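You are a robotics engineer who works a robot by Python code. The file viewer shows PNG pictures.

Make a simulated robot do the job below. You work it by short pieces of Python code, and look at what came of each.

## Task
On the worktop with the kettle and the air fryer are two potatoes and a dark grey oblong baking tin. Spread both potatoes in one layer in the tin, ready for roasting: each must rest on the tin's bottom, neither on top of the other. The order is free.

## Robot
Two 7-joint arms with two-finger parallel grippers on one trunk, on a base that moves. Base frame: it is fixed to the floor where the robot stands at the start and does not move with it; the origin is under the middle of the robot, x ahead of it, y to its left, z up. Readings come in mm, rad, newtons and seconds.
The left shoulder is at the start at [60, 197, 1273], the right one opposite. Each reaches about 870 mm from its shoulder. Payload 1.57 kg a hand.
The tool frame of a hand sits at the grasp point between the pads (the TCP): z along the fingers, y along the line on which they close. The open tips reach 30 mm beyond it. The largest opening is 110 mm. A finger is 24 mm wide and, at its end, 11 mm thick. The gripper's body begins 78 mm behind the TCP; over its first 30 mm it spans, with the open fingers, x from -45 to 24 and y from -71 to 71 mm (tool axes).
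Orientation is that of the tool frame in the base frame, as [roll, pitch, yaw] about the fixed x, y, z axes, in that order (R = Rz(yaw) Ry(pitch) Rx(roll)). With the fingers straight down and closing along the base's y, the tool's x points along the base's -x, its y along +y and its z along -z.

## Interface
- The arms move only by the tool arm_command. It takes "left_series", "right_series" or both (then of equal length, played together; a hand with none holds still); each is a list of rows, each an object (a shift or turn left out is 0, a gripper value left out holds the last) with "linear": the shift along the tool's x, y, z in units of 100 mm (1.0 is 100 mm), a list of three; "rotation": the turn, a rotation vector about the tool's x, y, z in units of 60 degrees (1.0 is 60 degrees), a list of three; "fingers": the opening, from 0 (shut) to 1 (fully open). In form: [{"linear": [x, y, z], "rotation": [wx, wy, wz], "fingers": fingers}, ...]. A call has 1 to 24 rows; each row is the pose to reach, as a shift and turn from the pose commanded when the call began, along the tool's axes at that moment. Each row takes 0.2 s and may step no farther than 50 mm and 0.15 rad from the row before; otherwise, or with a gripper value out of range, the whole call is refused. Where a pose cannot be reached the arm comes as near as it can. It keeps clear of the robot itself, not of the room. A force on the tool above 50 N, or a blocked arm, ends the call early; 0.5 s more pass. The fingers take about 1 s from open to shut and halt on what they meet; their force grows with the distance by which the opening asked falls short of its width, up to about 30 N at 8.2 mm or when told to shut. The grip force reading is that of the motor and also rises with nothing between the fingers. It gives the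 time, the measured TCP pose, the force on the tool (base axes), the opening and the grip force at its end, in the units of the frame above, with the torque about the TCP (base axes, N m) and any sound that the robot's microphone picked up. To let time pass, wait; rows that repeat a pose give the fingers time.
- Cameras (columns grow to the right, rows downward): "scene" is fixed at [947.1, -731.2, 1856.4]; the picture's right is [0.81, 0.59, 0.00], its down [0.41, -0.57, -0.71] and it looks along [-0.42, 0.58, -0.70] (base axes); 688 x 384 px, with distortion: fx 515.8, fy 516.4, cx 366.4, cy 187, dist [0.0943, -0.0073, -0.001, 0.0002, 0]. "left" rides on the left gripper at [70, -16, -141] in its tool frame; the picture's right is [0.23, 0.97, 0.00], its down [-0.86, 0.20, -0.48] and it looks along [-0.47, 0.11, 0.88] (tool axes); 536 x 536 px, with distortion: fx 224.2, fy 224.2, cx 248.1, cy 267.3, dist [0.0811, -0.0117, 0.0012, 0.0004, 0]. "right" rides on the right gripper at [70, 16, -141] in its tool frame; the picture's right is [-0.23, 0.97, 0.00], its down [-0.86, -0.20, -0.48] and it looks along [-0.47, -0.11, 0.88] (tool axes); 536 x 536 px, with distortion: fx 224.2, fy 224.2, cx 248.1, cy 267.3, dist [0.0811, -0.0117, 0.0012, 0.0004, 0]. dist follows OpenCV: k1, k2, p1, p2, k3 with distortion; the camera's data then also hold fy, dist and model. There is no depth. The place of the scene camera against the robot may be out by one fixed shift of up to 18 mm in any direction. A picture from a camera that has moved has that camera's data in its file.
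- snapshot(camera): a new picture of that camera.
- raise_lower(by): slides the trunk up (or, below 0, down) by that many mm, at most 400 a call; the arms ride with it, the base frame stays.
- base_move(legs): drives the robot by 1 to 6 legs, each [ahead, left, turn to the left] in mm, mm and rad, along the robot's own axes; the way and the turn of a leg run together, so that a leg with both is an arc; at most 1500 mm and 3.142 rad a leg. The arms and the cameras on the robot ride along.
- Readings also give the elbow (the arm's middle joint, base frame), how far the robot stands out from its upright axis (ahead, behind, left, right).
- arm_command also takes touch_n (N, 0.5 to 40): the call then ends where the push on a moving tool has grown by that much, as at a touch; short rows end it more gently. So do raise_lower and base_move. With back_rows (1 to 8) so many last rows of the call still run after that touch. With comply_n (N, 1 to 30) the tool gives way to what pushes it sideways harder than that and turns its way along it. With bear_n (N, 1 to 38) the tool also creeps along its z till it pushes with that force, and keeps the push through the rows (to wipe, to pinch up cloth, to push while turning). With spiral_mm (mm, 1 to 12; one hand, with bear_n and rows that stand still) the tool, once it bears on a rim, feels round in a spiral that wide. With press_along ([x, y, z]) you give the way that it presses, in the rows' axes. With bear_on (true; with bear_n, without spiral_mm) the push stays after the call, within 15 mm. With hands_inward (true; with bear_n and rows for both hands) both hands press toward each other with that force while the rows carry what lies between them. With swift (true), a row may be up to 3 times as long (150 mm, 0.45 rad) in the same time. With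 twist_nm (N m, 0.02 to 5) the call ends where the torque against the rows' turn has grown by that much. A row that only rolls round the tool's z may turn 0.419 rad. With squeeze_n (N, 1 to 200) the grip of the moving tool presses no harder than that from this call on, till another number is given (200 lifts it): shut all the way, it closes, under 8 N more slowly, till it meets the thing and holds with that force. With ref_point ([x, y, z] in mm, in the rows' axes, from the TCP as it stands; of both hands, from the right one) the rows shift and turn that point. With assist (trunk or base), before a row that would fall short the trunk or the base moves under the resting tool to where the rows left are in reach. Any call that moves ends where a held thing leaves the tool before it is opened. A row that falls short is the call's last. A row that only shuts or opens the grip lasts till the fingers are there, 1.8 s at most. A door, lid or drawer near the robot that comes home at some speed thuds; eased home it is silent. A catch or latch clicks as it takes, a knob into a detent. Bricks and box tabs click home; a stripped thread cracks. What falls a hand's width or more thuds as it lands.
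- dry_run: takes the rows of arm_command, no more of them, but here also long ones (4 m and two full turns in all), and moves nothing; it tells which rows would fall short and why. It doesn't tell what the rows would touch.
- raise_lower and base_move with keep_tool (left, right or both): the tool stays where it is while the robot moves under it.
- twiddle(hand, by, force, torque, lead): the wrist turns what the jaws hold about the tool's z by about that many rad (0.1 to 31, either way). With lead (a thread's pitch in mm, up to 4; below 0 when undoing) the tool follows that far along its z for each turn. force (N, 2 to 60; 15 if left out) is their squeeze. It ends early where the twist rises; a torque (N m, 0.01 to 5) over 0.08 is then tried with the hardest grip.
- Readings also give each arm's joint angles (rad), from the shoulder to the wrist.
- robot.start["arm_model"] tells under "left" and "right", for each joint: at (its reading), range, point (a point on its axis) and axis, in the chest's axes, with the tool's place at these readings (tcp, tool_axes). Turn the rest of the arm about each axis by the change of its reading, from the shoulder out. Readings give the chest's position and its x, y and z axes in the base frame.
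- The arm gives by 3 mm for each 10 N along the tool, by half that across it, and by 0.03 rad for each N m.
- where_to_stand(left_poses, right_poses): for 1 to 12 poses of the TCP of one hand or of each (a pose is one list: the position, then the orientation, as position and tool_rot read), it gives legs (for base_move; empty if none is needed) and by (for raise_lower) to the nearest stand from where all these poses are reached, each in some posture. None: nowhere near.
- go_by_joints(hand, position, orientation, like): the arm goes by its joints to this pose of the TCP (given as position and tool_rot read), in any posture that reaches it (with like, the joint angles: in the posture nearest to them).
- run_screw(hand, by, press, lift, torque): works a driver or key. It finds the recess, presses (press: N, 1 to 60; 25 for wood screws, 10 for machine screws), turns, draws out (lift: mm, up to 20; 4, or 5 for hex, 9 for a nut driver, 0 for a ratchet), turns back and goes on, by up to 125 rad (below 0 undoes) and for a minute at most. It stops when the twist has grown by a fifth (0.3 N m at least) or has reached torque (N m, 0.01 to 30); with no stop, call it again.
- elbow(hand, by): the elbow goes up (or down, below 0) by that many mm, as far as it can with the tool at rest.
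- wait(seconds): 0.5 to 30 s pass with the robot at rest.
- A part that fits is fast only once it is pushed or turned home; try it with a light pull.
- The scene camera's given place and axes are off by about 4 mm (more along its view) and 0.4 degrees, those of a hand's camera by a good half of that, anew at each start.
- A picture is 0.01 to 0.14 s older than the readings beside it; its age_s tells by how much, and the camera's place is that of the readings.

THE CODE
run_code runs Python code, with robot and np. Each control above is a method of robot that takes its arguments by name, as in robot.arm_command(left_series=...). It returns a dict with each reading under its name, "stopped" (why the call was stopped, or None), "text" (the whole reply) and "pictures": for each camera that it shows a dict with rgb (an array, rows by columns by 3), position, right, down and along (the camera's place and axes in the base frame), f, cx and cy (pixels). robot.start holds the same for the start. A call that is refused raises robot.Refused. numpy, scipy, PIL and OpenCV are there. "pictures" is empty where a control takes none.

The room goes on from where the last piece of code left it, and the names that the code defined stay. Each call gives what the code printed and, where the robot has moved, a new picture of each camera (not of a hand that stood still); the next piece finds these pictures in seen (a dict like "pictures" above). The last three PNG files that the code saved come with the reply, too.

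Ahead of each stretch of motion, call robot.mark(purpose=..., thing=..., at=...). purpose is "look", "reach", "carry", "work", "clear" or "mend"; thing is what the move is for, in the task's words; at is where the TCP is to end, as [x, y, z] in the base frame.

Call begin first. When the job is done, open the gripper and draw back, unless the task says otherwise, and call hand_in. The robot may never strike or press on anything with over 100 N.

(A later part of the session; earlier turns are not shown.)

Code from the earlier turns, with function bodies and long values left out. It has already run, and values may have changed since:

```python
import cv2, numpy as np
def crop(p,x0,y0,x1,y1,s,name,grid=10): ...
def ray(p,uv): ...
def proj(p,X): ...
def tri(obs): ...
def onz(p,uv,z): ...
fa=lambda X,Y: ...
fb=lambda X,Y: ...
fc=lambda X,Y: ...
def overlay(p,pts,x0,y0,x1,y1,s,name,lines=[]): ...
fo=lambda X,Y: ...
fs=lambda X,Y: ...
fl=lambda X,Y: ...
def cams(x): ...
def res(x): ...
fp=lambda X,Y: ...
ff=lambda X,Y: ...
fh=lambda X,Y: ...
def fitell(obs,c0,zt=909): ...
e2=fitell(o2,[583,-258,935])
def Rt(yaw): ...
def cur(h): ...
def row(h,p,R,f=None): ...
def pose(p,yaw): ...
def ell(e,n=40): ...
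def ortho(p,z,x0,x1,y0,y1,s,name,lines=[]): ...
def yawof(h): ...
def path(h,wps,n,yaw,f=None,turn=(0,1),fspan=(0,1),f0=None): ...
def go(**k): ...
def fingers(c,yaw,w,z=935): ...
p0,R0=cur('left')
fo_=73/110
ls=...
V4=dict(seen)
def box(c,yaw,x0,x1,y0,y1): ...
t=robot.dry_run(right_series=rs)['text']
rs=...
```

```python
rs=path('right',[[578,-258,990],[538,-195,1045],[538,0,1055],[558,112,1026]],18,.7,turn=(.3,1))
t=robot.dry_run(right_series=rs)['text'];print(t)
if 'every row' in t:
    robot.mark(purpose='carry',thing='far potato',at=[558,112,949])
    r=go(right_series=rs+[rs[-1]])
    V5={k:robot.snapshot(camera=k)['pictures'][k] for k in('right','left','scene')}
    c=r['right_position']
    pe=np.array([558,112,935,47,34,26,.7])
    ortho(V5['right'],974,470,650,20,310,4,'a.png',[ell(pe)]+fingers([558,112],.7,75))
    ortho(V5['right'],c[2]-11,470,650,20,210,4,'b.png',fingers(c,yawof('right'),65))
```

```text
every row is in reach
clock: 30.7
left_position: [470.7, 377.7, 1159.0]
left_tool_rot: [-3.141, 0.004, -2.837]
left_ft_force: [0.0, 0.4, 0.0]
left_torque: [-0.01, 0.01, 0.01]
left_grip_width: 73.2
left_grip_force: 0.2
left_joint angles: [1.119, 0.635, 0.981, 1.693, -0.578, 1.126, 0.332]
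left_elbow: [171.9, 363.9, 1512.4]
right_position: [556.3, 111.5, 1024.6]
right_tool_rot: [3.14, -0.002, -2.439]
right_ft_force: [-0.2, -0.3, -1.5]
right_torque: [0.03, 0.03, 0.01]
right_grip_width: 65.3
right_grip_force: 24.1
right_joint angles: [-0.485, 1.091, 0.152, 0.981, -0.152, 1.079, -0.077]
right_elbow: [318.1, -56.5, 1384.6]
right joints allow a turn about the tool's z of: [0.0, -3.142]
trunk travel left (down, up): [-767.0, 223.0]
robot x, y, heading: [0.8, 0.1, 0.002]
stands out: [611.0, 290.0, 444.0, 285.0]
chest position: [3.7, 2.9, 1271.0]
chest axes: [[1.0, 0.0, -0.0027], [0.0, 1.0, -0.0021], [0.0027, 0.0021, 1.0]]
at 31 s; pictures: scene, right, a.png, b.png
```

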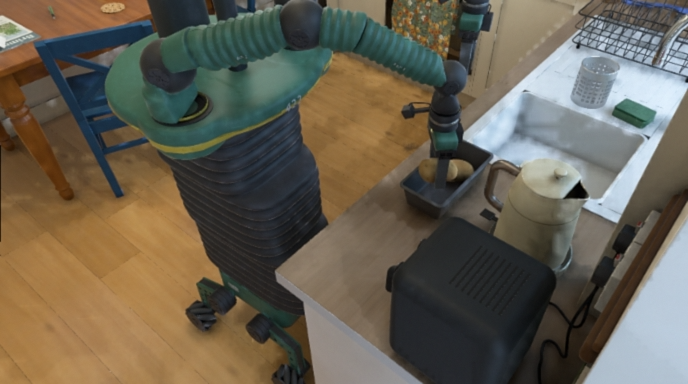

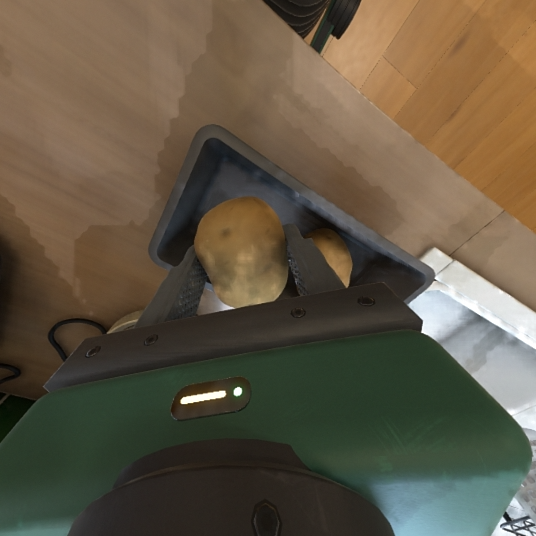

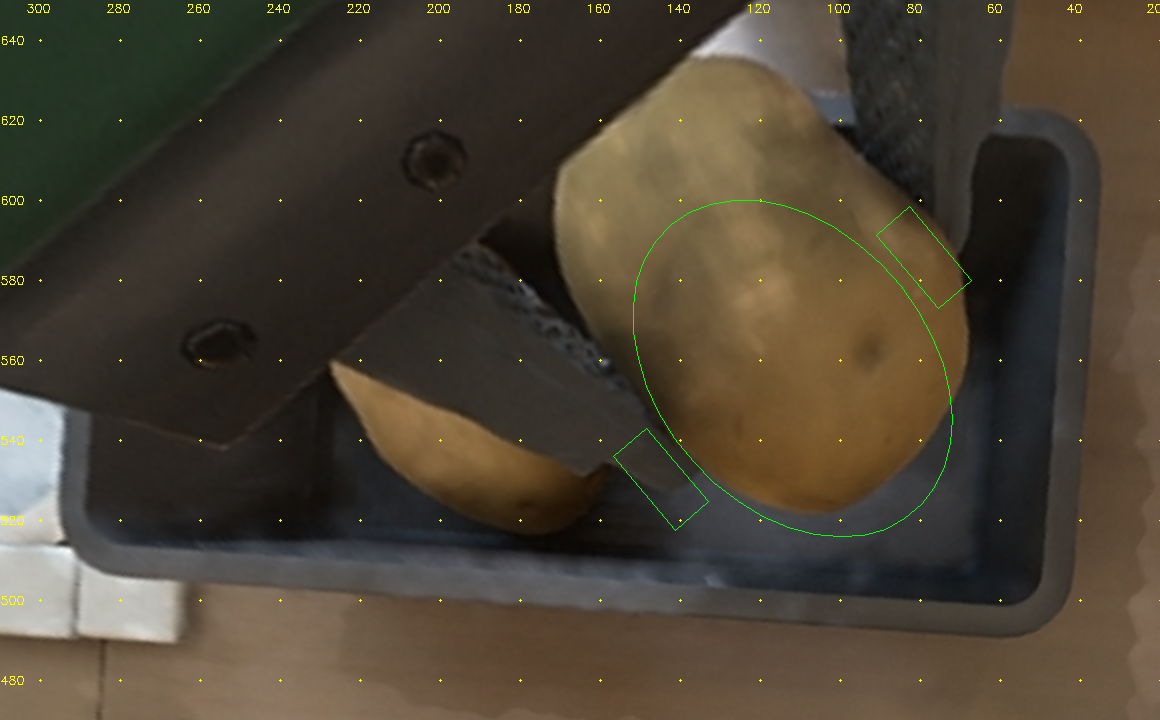

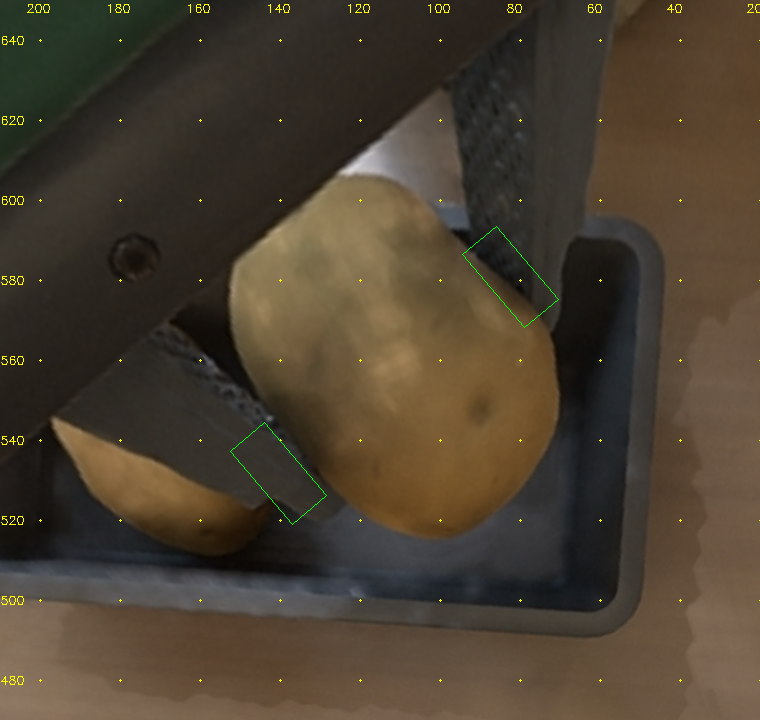

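```python
rs=path('right',[[557,112,1000],[557,112,966]],6,.71)
t=robot.dry_run(right_series=rs+[row('right',[557,112,942],Rt(.71))])['text'];print(t)
if 'every row' in t:
    robot.mark(purpose='carry',thing='far potato',at=[557,112,949])
    r=go(right_series=rs)
    if not r['stopped'] and np.linalg.norm(np.array(r['right_position'][:2])-[557,112])<4.5:
        r=go(right_series=path('right',[[557,112,942]],10,.71),touch_n=2.5)
```

```text
every row is in reach
clock: 32.2
left_position: [470.7, 377.8, 1159.0]
left_tool_rot: [-3.141, 0.004, -2.837]
left_ft_force: [0.4, 0.4, 0.8]
left_torque: [-0.01, 0.03, 0.01]
left_grip_width: 73.2
left_grip_force: 0.1
left_joint angles: [1.121, 0.635, 0.981, 1.693, -0.578, 1.126, 0.332]
left_elbow: [173.1, 362.5, 1508.1]
right_position: [558.1, 113.2, 968.5]
right_tool_rot: [-3.141, 0.007, -2.429]
right_ft_force: [-0.2, 0.3, -0.8]
right_torque: [0.03, -0.01, 0.01]
right_grip_width: 65.3
right_grip_force: 23.6
right_joint angles: [-0.461, 1.206, 0.213, 0.951, -0.236, 0.997, -0.047]
right_elbow: [327.7, -55.2, 1350.5]
right joints allow a turn about the tool's z of: [0.0, -3.142]
trunk travel left (down, up): [-767.0, 223.0]
robot x, y, heading: [0.8, 0.1, 0.002]
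stands out: [612.0, 290.0, 444.0, 285.0]
chest position: [3.7, 2.9, 1270.7]
chest axes: [[1.0, 0.0, -0.0027], [0.0, 1.0, -0.0021], [0.0027, 0.0021, 1.0]]
clock: 34.4
left_position: [470.8, 377.8, 1158.9]
left_tool_rot: [-3.141, 0.004, -2.837]
left_ft_force: [0.2, 0.2, -0.2]
left_torque: [0.02, -0.02, -0.04]
left_grip_width: 73.2
left_grip_force: 0.0
left_joint angles: [1.119, 0.635, 0.981, 1.691, -0.578, 1.126, 0.332]
left_elbow: [173.1, 362.5, 1508.1]
right_position: [555.2, 112.6, 949.5]
right_tool_rot: [-3.141, -0.006, -2.43]
right_ft_force: [0.3, -0.3, -1.1]
right_torque: [-0.01, -0.02, -0.01]
right_grip_width: 65.3
right_grip_force: 23.7
right_joint angles: [-0.466, 1.253, 0.208, 0.918, -0.237, 0.993, -0.051]
right_elbow: [330.8, -57.3, 1336.4]
right joints allow a turn about the tool's z of: [0.0, -3.142]
trunk travel left (down, up): [-767.0, 223.0]
robot x, y, heading: [0.8, 0.1, 0.002]
stands out: [611.0, 290.0, 444.0, 285.0]
chest position: [3.6, 2.8, 1270.6]
chest axes: [[1.0, 0.0, -0.0026], [0.0, 1.0, -0.0021], [0.0026, 0.0021, 1.0]]
stopped in row 8 (right hand): the force on the tool changed by as much as was asked; the commanded pose now lies on the row's line, as far along as the tool got
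at 34 s; pictures: scene, right
```

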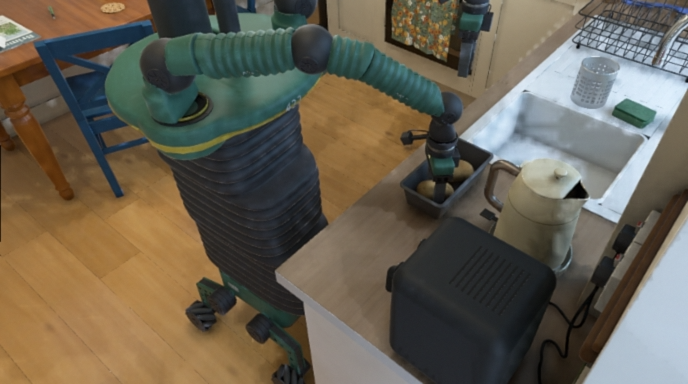

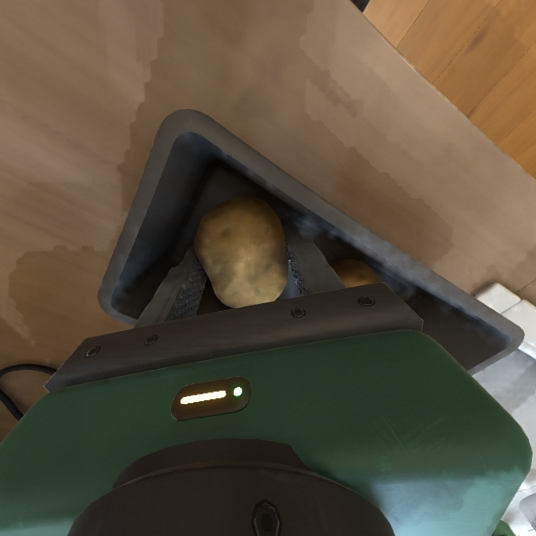

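```python
p0,R0=cur('right');fo_=74/110
rs=[row('right',p0,R0,fo_)]*2+path('right',[[p0[0]+1,p0[1],985],[p0[0]+1,p0[1],1020],[520,65,1110],[465,0,1165]],14,.71,f=1.0,f0=fo_,fspan=(.35,1))
t=robot.dry_run(right_series=rs)['text'];print(t)
if 'every row' in t:
    robot.mark(purpose='clear',thing='far potato',at=[465,0,1165])
    r=go(right_series=rs)
    V6={k:robot.snapshot(camera=k)['pictures'][k] for k in('right','left','scene')}
    crop(V6['scene'],390,125,510,230,8,'a.png')
    ortho(V6['left'],937,470,650,20,310,3,'b.png')
    ortho(V6['right'],937,470,650,20,310,3,'c.png')
```

```text
every row is in reach
clock: 38.1
left_position: [470.5, 377.8, 1159.1]
left_tool_rot: [-3.141, 0.004, -2.837]
left_ft_force: [-0.5, 0.2, 0.4]
left_torque: [0.03, -0.03, 0.0]
left_grip_width: 73.2
left_grip_force: 0.1
left_joint angles: [1.119, 0.639, 0.981, 1.688, -0.578, 1.127, 0.33]
left_elbow: [176.9, 364.3, 1510.0]
right_position: [464.3, 1.4, 1164.8]
right_tool_rot: [3.141, 0.001, -2.434]
right_ft_force: [0.3, -0.3, 0.3]
right_torque: [-0.03, -0.02, 0.05]
right_grip_width: 109.2
right_grip_force: 0.0
right_joint angles: [-0.251, 0.445, 0.262, 1.679, -0.129, 1.03, -0.154]
right_elbow: [216.9, -148.3, 1540.0]
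right joints allow a turn about the tool's z of: [2.094, -3.491]
trunk travel left (down, up): [-767.0, 223.0]
robot x, y, heading: [0.8, 0.1, 0.002]
stands out: [520.0, 290.0, 444.0, 277.0]
chest position: [2.5, 2.0, 1270.1]
chest axes: [[1.0, 0.0, -0.002], [0.0, 1.0, -0.0015], [0.002, 0.0015, 1.0]]
at 38 s; pictures: scene, right, a.png, b.png, c.png
```

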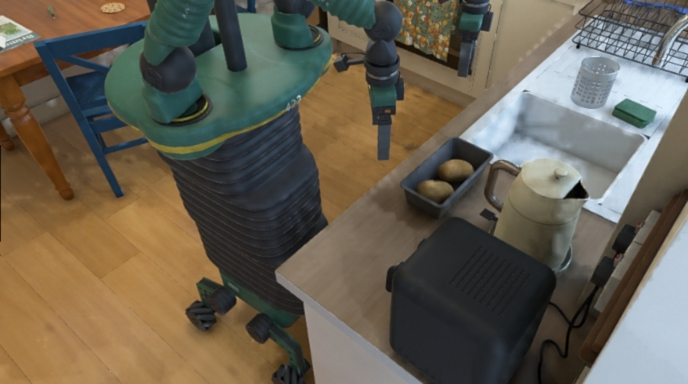

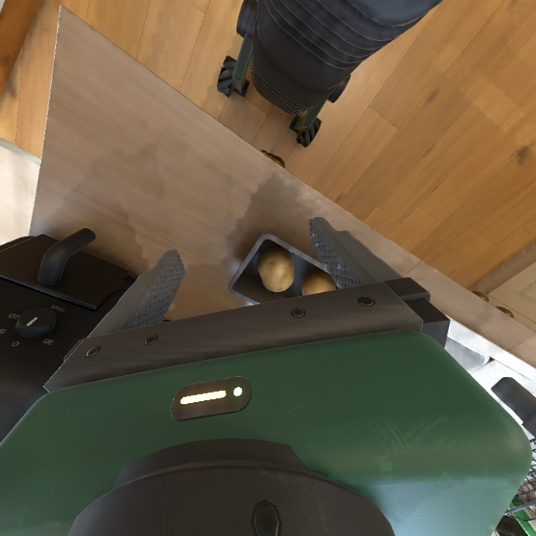

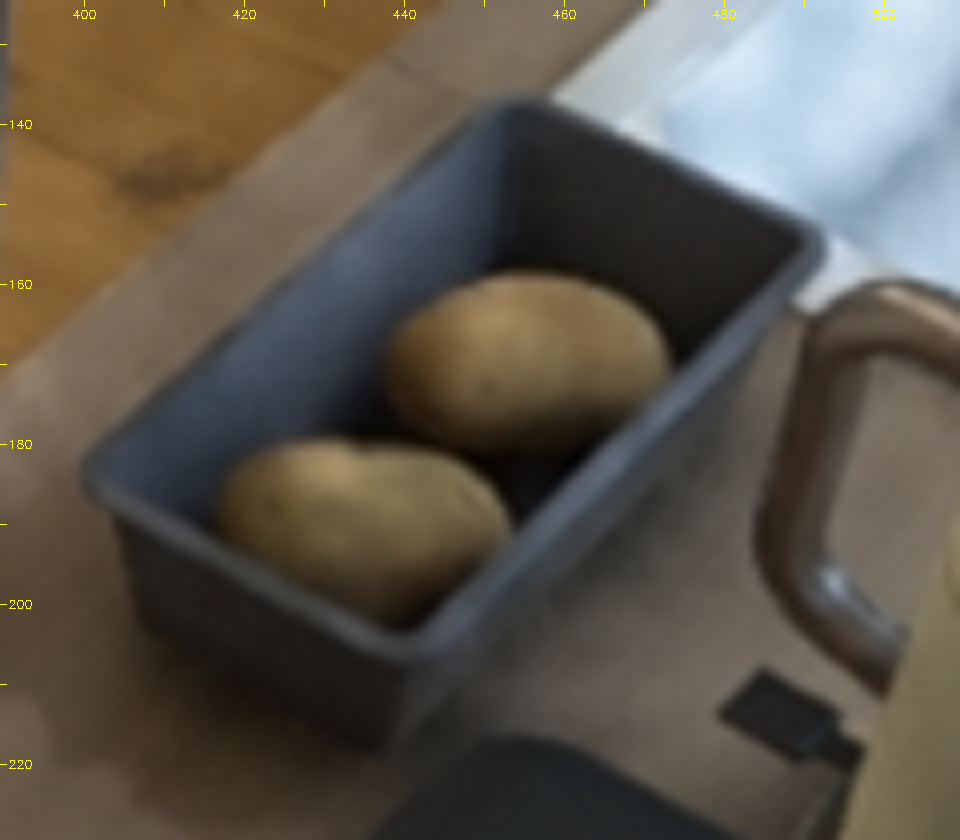

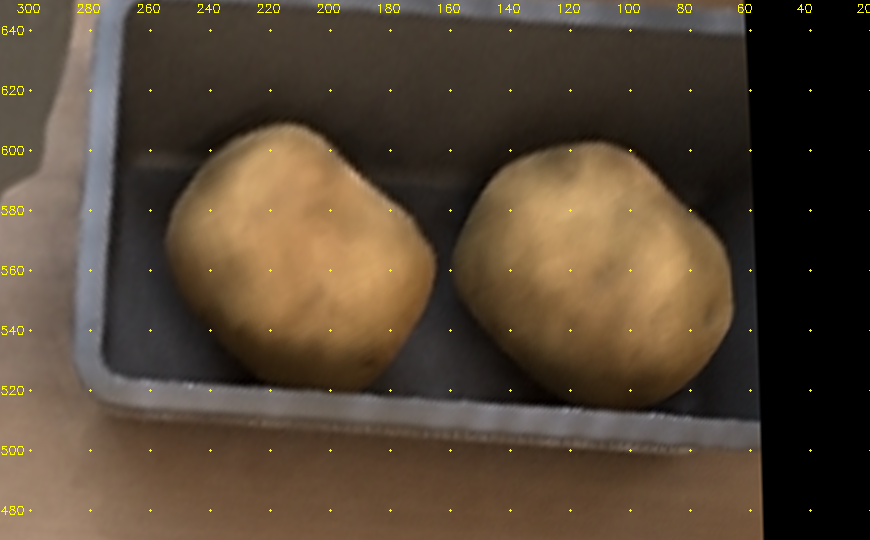

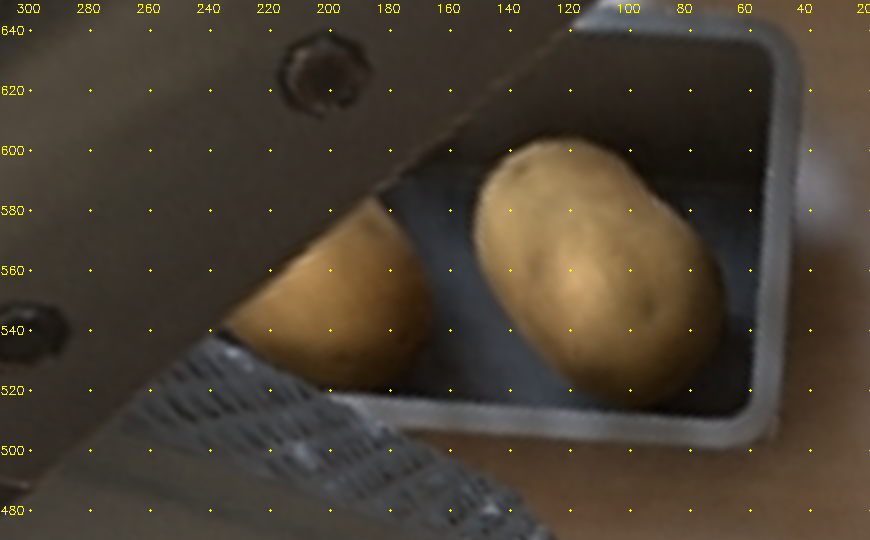

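Request:
hand_in()

```text
Handed in.
```

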